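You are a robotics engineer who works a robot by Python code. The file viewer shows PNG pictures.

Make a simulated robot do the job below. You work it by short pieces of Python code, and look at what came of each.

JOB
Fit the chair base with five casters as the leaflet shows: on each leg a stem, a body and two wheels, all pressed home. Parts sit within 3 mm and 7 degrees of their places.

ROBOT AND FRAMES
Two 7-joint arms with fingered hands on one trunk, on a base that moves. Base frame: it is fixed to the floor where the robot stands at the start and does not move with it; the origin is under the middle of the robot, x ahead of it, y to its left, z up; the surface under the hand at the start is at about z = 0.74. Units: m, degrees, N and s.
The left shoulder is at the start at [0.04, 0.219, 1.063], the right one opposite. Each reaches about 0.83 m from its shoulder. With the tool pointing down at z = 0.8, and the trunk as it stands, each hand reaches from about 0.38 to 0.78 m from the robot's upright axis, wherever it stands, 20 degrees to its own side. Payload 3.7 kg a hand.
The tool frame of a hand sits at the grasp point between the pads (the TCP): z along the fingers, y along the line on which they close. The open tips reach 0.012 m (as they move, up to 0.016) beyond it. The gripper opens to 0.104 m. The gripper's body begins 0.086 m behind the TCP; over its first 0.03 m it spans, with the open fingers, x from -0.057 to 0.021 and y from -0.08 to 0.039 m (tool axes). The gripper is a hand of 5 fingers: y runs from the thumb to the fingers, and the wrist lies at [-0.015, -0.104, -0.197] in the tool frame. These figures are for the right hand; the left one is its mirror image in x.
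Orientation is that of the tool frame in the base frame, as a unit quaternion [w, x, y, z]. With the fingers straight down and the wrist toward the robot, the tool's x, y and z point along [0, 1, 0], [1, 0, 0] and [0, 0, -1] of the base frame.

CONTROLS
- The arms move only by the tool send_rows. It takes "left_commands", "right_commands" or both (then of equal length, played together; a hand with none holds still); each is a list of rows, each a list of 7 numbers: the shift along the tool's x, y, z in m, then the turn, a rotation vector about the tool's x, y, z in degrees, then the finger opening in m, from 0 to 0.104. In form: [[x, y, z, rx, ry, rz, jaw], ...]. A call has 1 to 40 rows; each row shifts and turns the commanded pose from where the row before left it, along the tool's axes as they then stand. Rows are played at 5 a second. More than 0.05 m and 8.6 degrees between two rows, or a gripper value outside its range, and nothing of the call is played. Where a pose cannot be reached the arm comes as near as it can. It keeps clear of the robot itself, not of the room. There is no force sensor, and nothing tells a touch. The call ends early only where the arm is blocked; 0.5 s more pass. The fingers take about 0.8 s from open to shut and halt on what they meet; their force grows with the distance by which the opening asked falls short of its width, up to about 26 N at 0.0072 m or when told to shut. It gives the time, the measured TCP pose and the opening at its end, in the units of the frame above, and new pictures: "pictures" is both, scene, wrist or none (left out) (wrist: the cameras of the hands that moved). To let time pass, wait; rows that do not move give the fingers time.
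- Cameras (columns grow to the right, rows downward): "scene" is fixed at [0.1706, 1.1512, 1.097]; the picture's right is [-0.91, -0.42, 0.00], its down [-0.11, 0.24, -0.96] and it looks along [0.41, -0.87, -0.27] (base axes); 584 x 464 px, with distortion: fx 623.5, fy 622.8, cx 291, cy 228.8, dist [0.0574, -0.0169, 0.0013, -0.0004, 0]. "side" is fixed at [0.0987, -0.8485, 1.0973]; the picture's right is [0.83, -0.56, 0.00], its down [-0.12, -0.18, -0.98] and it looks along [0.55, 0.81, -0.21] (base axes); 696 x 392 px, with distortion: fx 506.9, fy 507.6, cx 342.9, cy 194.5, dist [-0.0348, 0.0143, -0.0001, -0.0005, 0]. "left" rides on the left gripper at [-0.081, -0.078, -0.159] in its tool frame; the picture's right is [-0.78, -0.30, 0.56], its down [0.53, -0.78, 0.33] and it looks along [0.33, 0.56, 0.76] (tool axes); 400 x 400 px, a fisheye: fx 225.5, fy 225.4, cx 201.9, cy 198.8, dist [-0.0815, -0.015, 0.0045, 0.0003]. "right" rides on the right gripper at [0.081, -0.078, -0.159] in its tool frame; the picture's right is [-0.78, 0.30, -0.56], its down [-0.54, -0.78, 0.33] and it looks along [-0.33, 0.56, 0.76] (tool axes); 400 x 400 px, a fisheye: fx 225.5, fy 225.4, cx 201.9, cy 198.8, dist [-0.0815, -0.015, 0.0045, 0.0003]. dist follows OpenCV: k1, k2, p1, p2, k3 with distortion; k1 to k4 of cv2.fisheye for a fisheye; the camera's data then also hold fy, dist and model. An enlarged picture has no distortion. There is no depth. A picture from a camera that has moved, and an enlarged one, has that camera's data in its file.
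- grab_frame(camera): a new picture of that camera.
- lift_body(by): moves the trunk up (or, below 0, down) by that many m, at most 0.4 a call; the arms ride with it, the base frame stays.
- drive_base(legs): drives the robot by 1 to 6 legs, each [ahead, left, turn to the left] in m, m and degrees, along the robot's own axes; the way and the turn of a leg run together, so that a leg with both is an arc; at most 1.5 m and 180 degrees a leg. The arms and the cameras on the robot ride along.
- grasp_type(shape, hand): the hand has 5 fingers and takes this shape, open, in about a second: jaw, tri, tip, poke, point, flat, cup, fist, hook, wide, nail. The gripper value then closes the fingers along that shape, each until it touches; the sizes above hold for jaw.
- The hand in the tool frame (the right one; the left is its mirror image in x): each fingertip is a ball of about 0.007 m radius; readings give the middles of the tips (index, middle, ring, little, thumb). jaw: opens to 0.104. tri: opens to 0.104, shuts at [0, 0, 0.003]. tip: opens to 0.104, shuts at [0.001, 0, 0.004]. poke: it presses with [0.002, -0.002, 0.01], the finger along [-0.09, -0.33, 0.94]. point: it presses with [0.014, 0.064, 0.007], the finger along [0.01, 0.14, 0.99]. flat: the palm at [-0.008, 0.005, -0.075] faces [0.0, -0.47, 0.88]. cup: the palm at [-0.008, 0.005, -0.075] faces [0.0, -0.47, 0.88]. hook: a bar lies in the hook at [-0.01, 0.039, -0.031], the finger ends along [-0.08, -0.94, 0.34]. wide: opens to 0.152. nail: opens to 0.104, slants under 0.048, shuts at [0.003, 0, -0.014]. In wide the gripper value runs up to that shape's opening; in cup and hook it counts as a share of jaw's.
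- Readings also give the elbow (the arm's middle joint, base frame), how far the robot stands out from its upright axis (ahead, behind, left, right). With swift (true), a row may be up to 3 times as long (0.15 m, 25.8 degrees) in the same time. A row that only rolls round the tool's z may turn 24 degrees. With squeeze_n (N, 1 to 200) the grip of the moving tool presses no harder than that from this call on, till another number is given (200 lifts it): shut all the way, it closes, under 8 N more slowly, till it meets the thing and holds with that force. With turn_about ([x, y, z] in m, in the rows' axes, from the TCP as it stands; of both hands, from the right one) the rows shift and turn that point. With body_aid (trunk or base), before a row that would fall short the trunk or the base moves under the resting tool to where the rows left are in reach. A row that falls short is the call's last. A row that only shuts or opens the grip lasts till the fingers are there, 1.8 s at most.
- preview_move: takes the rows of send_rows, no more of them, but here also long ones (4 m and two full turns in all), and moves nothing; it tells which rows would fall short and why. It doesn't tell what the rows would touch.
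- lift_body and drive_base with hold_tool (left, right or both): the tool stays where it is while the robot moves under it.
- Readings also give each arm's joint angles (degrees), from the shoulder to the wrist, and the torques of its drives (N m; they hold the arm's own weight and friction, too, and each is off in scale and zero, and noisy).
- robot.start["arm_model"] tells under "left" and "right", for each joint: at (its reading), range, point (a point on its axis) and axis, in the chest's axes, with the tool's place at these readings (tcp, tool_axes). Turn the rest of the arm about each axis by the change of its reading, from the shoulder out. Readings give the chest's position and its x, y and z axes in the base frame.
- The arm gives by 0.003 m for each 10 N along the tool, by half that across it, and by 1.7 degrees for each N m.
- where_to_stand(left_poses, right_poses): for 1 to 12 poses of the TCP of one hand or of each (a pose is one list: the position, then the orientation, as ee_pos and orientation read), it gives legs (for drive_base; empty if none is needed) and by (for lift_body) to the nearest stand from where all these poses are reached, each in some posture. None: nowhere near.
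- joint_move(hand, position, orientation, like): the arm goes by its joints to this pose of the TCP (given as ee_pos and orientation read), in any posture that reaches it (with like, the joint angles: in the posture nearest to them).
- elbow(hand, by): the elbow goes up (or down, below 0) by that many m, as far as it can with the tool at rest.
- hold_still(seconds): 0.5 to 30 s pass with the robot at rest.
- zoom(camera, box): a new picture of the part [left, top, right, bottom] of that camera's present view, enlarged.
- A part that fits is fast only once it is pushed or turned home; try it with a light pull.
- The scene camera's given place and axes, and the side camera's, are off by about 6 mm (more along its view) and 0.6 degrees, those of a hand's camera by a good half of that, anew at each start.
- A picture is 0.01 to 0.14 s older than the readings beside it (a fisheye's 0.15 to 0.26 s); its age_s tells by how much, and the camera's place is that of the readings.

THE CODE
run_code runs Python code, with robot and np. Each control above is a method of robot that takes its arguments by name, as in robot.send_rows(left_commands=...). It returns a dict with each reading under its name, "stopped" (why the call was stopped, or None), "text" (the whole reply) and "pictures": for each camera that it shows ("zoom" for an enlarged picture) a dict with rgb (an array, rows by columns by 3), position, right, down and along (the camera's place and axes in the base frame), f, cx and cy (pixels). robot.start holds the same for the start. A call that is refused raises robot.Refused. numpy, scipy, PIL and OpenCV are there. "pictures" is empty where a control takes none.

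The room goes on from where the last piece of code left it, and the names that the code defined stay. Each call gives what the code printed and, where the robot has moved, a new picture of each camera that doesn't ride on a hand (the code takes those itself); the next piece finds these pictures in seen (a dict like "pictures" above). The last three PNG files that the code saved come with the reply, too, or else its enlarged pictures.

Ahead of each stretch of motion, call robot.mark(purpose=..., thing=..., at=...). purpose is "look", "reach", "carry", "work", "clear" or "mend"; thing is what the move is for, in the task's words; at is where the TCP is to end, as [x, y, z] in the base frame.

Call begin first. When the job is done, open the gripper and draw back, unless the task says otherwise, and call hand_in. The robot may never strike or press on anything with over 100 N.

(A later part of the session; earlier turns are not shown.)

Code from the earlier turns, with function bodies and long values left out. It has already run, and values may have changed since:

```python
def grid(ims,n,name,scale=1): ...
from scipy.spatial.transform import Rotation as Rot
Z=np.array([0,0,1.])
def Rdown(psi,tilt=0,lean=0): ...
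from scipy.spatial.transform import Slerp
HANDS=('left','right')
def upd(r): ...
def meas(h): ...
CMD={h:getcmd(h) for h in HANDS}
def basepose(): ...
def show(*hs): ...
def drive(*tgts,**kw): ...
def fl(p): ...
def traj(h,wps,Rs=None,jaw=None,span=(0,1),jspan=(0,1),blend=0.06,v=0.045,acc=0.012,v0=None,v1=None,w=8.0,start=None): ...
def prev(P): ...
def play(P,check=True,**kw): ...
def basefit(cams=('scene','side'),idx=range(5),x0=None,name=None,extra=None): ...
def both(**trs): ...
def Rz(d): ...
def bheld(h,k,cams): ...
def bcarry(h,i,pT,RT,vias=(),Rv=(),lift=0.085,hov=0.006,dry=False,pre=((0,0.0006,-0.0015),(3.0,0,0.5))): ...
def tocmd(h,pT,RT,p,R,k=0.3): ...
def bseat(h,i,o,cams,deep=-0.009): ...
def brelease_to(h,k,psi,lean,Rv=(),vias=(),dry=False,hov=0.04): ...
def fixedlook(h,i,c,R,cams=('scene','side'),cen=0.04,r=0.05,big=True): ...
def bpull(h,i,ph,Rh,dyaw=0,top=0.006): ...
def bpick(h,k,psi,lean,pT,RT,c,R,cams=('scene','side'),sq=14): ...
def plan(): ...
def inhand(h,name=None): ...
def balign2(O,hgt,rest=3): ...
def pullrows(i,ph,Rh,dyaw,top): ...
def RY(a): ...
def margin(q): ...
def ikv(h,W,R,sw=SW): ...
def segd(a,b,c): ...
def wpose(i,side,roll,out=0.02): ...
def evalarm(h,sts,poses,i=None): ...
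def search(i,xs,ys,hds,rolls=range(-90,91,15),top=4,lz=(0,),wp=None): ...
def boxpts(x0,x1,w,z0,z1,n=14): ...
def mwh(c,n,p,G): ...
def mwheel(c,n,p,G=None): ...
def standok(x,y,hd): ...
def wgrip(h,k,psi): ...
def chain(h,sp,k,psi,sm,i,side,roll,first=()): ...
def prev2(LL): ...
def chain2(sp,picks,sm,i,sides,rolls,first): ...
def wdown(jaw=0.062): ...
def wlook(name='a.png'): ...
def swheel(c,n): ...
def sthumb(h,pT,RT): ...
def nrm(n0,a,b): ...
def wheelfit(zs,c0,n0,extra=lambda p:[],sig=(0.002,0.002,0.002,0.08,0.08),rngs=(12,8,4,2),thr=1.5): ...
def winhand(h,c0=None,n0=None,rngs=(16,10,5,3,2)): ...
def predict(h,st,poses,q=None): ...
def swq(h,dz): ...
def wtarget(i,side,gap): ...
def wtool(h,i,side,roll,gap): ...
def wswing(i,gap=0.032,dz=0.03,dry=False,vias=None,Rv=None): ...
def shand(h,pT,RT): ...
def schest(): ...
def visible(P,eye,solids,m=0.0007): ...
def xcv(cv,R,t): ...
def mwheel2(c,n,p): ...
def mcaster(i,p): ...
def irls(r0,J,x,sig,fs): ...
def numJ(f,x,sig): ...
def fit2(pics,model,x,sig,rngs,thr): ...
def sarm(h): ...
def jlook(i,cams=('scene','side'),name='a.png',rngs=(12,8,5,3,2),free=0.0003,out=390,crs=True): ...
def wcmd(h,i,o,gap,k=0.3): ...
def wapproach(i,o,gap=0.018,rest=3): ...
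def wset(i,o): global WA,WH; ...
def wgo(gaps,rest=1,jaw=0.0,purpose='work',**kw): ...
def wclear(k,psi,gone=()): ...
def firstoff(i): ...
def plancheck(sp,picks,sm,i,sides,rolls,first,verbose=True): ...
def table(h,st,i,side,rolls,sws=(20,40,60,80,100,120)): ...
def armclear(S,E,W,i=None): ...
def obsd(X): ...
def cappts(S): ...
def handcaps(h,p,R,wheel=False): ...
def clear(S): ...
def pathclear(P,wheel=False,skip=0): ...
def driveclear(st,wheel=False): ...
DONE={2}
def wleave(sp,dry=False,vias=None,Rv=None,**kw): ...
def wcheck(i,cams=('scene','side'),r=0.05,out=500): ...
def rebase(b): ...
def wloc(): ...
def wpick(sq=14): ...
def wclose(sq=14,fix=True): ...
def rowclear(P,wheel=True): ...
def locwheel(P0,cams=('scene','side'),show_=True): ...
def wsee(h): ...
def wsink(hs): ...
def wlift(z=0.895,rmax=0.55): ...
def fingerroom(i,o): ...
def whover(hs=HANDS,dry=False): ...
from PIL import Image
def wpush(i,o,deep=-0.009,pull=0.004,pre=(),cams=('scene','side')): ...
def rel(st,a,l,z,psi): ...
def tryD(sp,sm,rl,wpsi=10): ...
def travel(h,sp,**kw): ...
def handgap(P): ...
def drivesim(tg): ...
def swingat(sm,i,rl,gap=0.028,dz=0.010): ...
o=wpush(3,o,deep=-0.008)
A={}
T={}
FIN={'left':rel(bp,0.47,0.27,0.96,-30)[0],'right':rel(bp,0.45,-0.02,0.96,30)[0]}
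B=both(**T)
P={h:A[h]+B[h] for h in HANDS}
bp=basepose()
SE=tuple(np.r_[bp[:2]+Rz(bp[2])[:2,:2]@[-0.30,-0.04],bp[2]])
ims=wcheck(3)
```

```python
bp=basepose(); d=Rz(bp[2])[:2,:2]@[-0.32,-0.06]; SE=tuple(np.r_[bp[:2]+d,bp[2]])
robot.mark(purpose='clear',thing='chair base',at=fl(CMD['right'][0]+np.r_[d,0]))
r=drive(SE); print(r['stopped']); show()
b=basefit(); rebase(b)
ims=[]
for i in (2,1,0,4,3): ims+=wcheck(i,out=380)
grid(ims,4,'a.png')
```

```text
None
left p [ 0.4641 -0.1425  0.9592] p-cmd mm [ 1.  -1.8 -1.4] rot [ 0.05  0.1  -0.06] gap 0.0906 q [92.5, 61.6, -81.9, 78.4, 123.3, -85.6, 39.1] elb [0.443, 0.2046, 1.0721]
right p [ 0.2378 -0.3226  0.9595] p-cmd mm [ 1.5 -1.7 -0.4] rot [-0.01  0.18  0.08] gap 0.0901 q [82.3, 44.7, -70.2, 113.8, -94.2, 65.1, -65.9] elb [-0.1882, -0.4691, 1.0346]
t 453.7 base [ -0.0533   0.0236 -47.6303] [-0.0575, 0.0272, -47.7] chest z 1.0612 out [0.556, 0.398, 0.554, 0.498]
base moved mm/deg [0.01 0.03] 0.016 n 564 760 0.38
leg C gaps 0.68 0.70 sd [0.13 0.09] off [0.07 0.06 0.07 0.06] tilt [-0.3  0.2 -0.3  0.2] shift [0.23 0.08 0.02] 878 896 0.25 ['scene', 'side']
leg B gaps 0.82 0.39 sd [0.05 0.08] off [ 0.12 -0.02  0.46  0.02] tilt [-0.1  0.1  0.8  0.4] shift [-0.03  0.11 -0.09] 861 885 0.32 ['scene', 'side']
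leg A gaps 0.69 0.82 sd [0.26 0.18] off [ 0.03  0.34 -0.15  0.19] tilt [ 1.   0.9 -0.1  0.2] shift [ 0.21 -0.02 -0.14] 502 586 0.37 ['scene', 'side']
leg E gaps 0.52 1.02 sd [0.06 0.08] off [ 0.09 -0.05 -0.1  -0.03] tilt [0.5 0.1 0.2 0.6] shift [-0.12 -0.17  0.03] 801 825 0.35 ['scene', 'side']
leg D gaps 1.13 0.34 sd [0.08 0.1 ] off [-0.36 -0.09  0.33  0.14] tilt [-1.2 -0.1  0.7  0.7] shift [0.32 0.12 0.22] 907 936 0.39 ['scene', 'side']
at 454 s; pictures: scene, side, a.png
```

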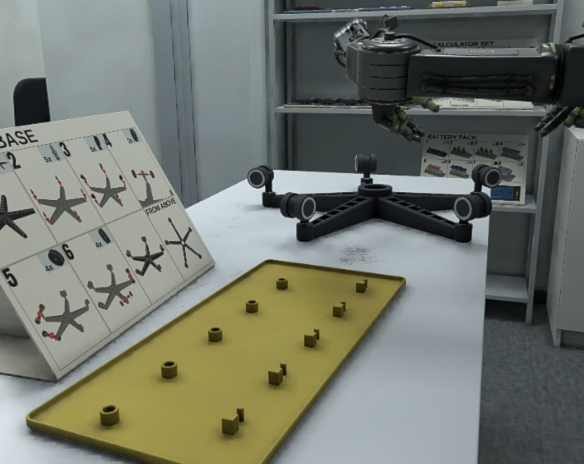

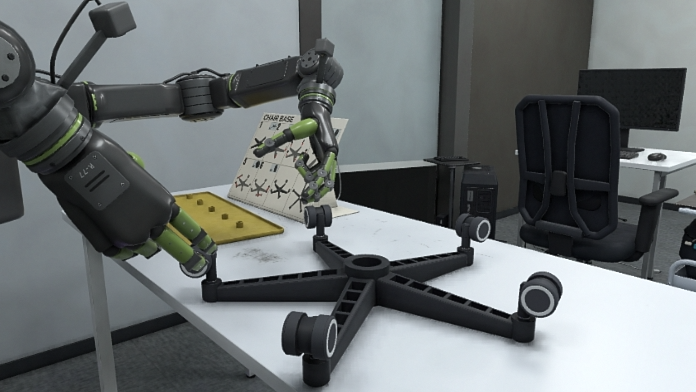

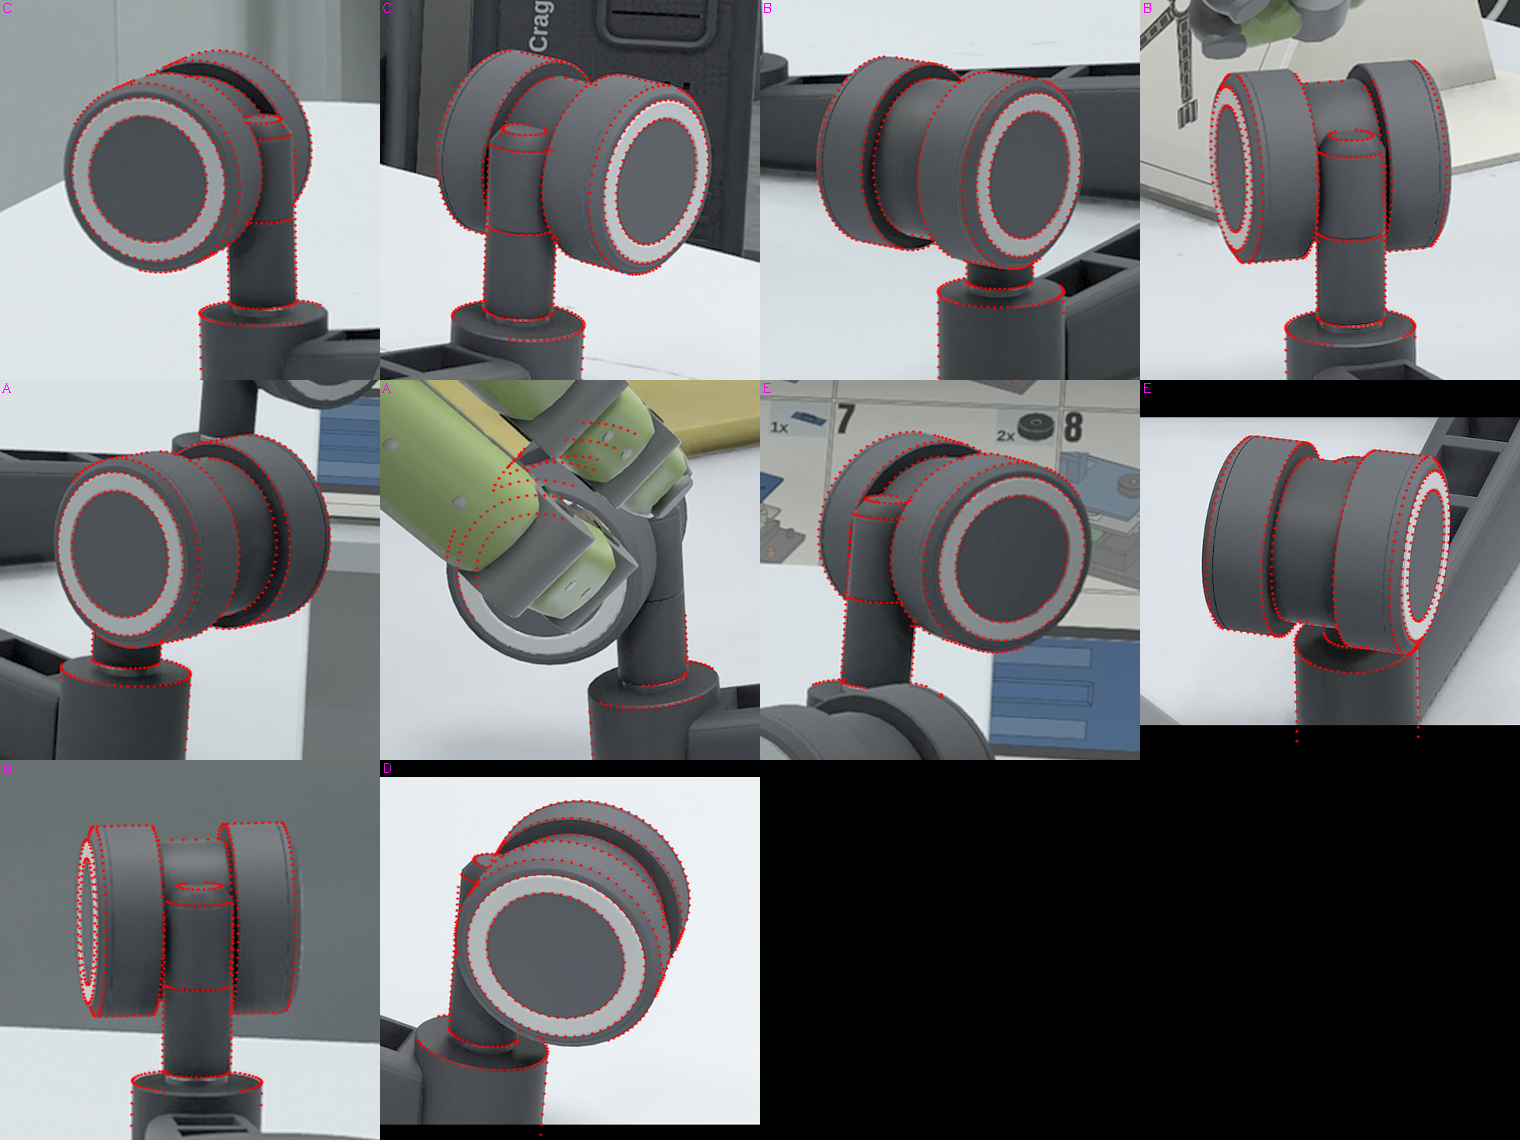

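```python
z1=robot.zoom(camera='scene',box=[100,190,220,320])['pictures']['zoom']
z2=robot.zoom(camera='side',box=[180,170,590,392])['pictures']['zoom']
z3=robot.zoom(camera='scene',box=[0,110,220,385])['pictures']['zoom']
Image.fromarray(z1['rgb']).save('a.png'); Image.fromarray(z2['rgb']).save('b.png'); Image.fromarray(z3['rgb']).save('c.png')
for h in HANDS: print(h,'clearance m',clear(handcaps(h,*meas(h),False)).round(3))
```

```text
left clearance m [0.41  0.172 0.112 0.167]
right clearance m [0.781 0.112 0.178 0.193]
at 454 s; pictures: a.png, b.png, c.png
```

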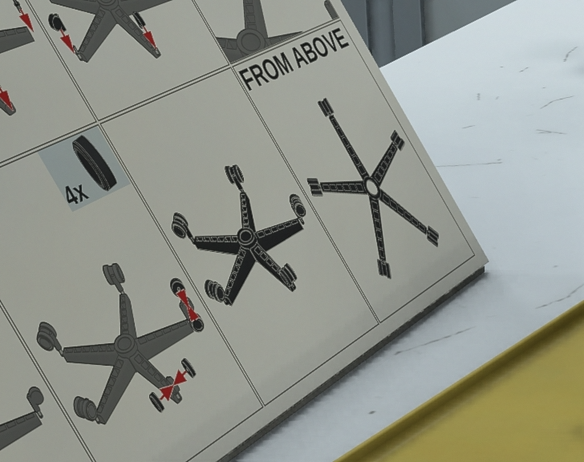

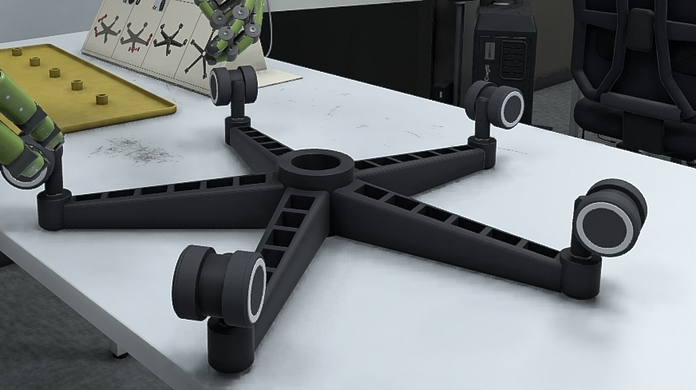

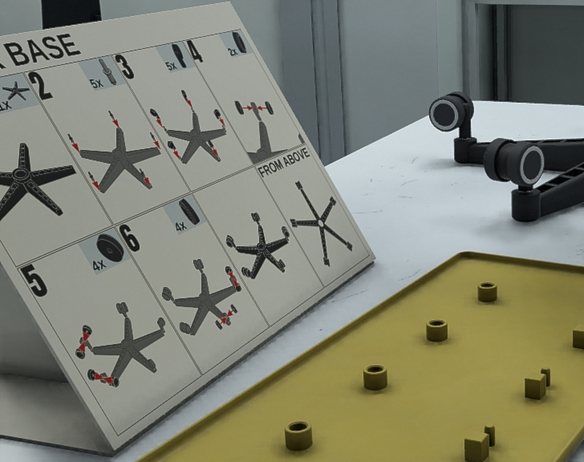

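Request:
hand_in()

```text
Handed in.
```

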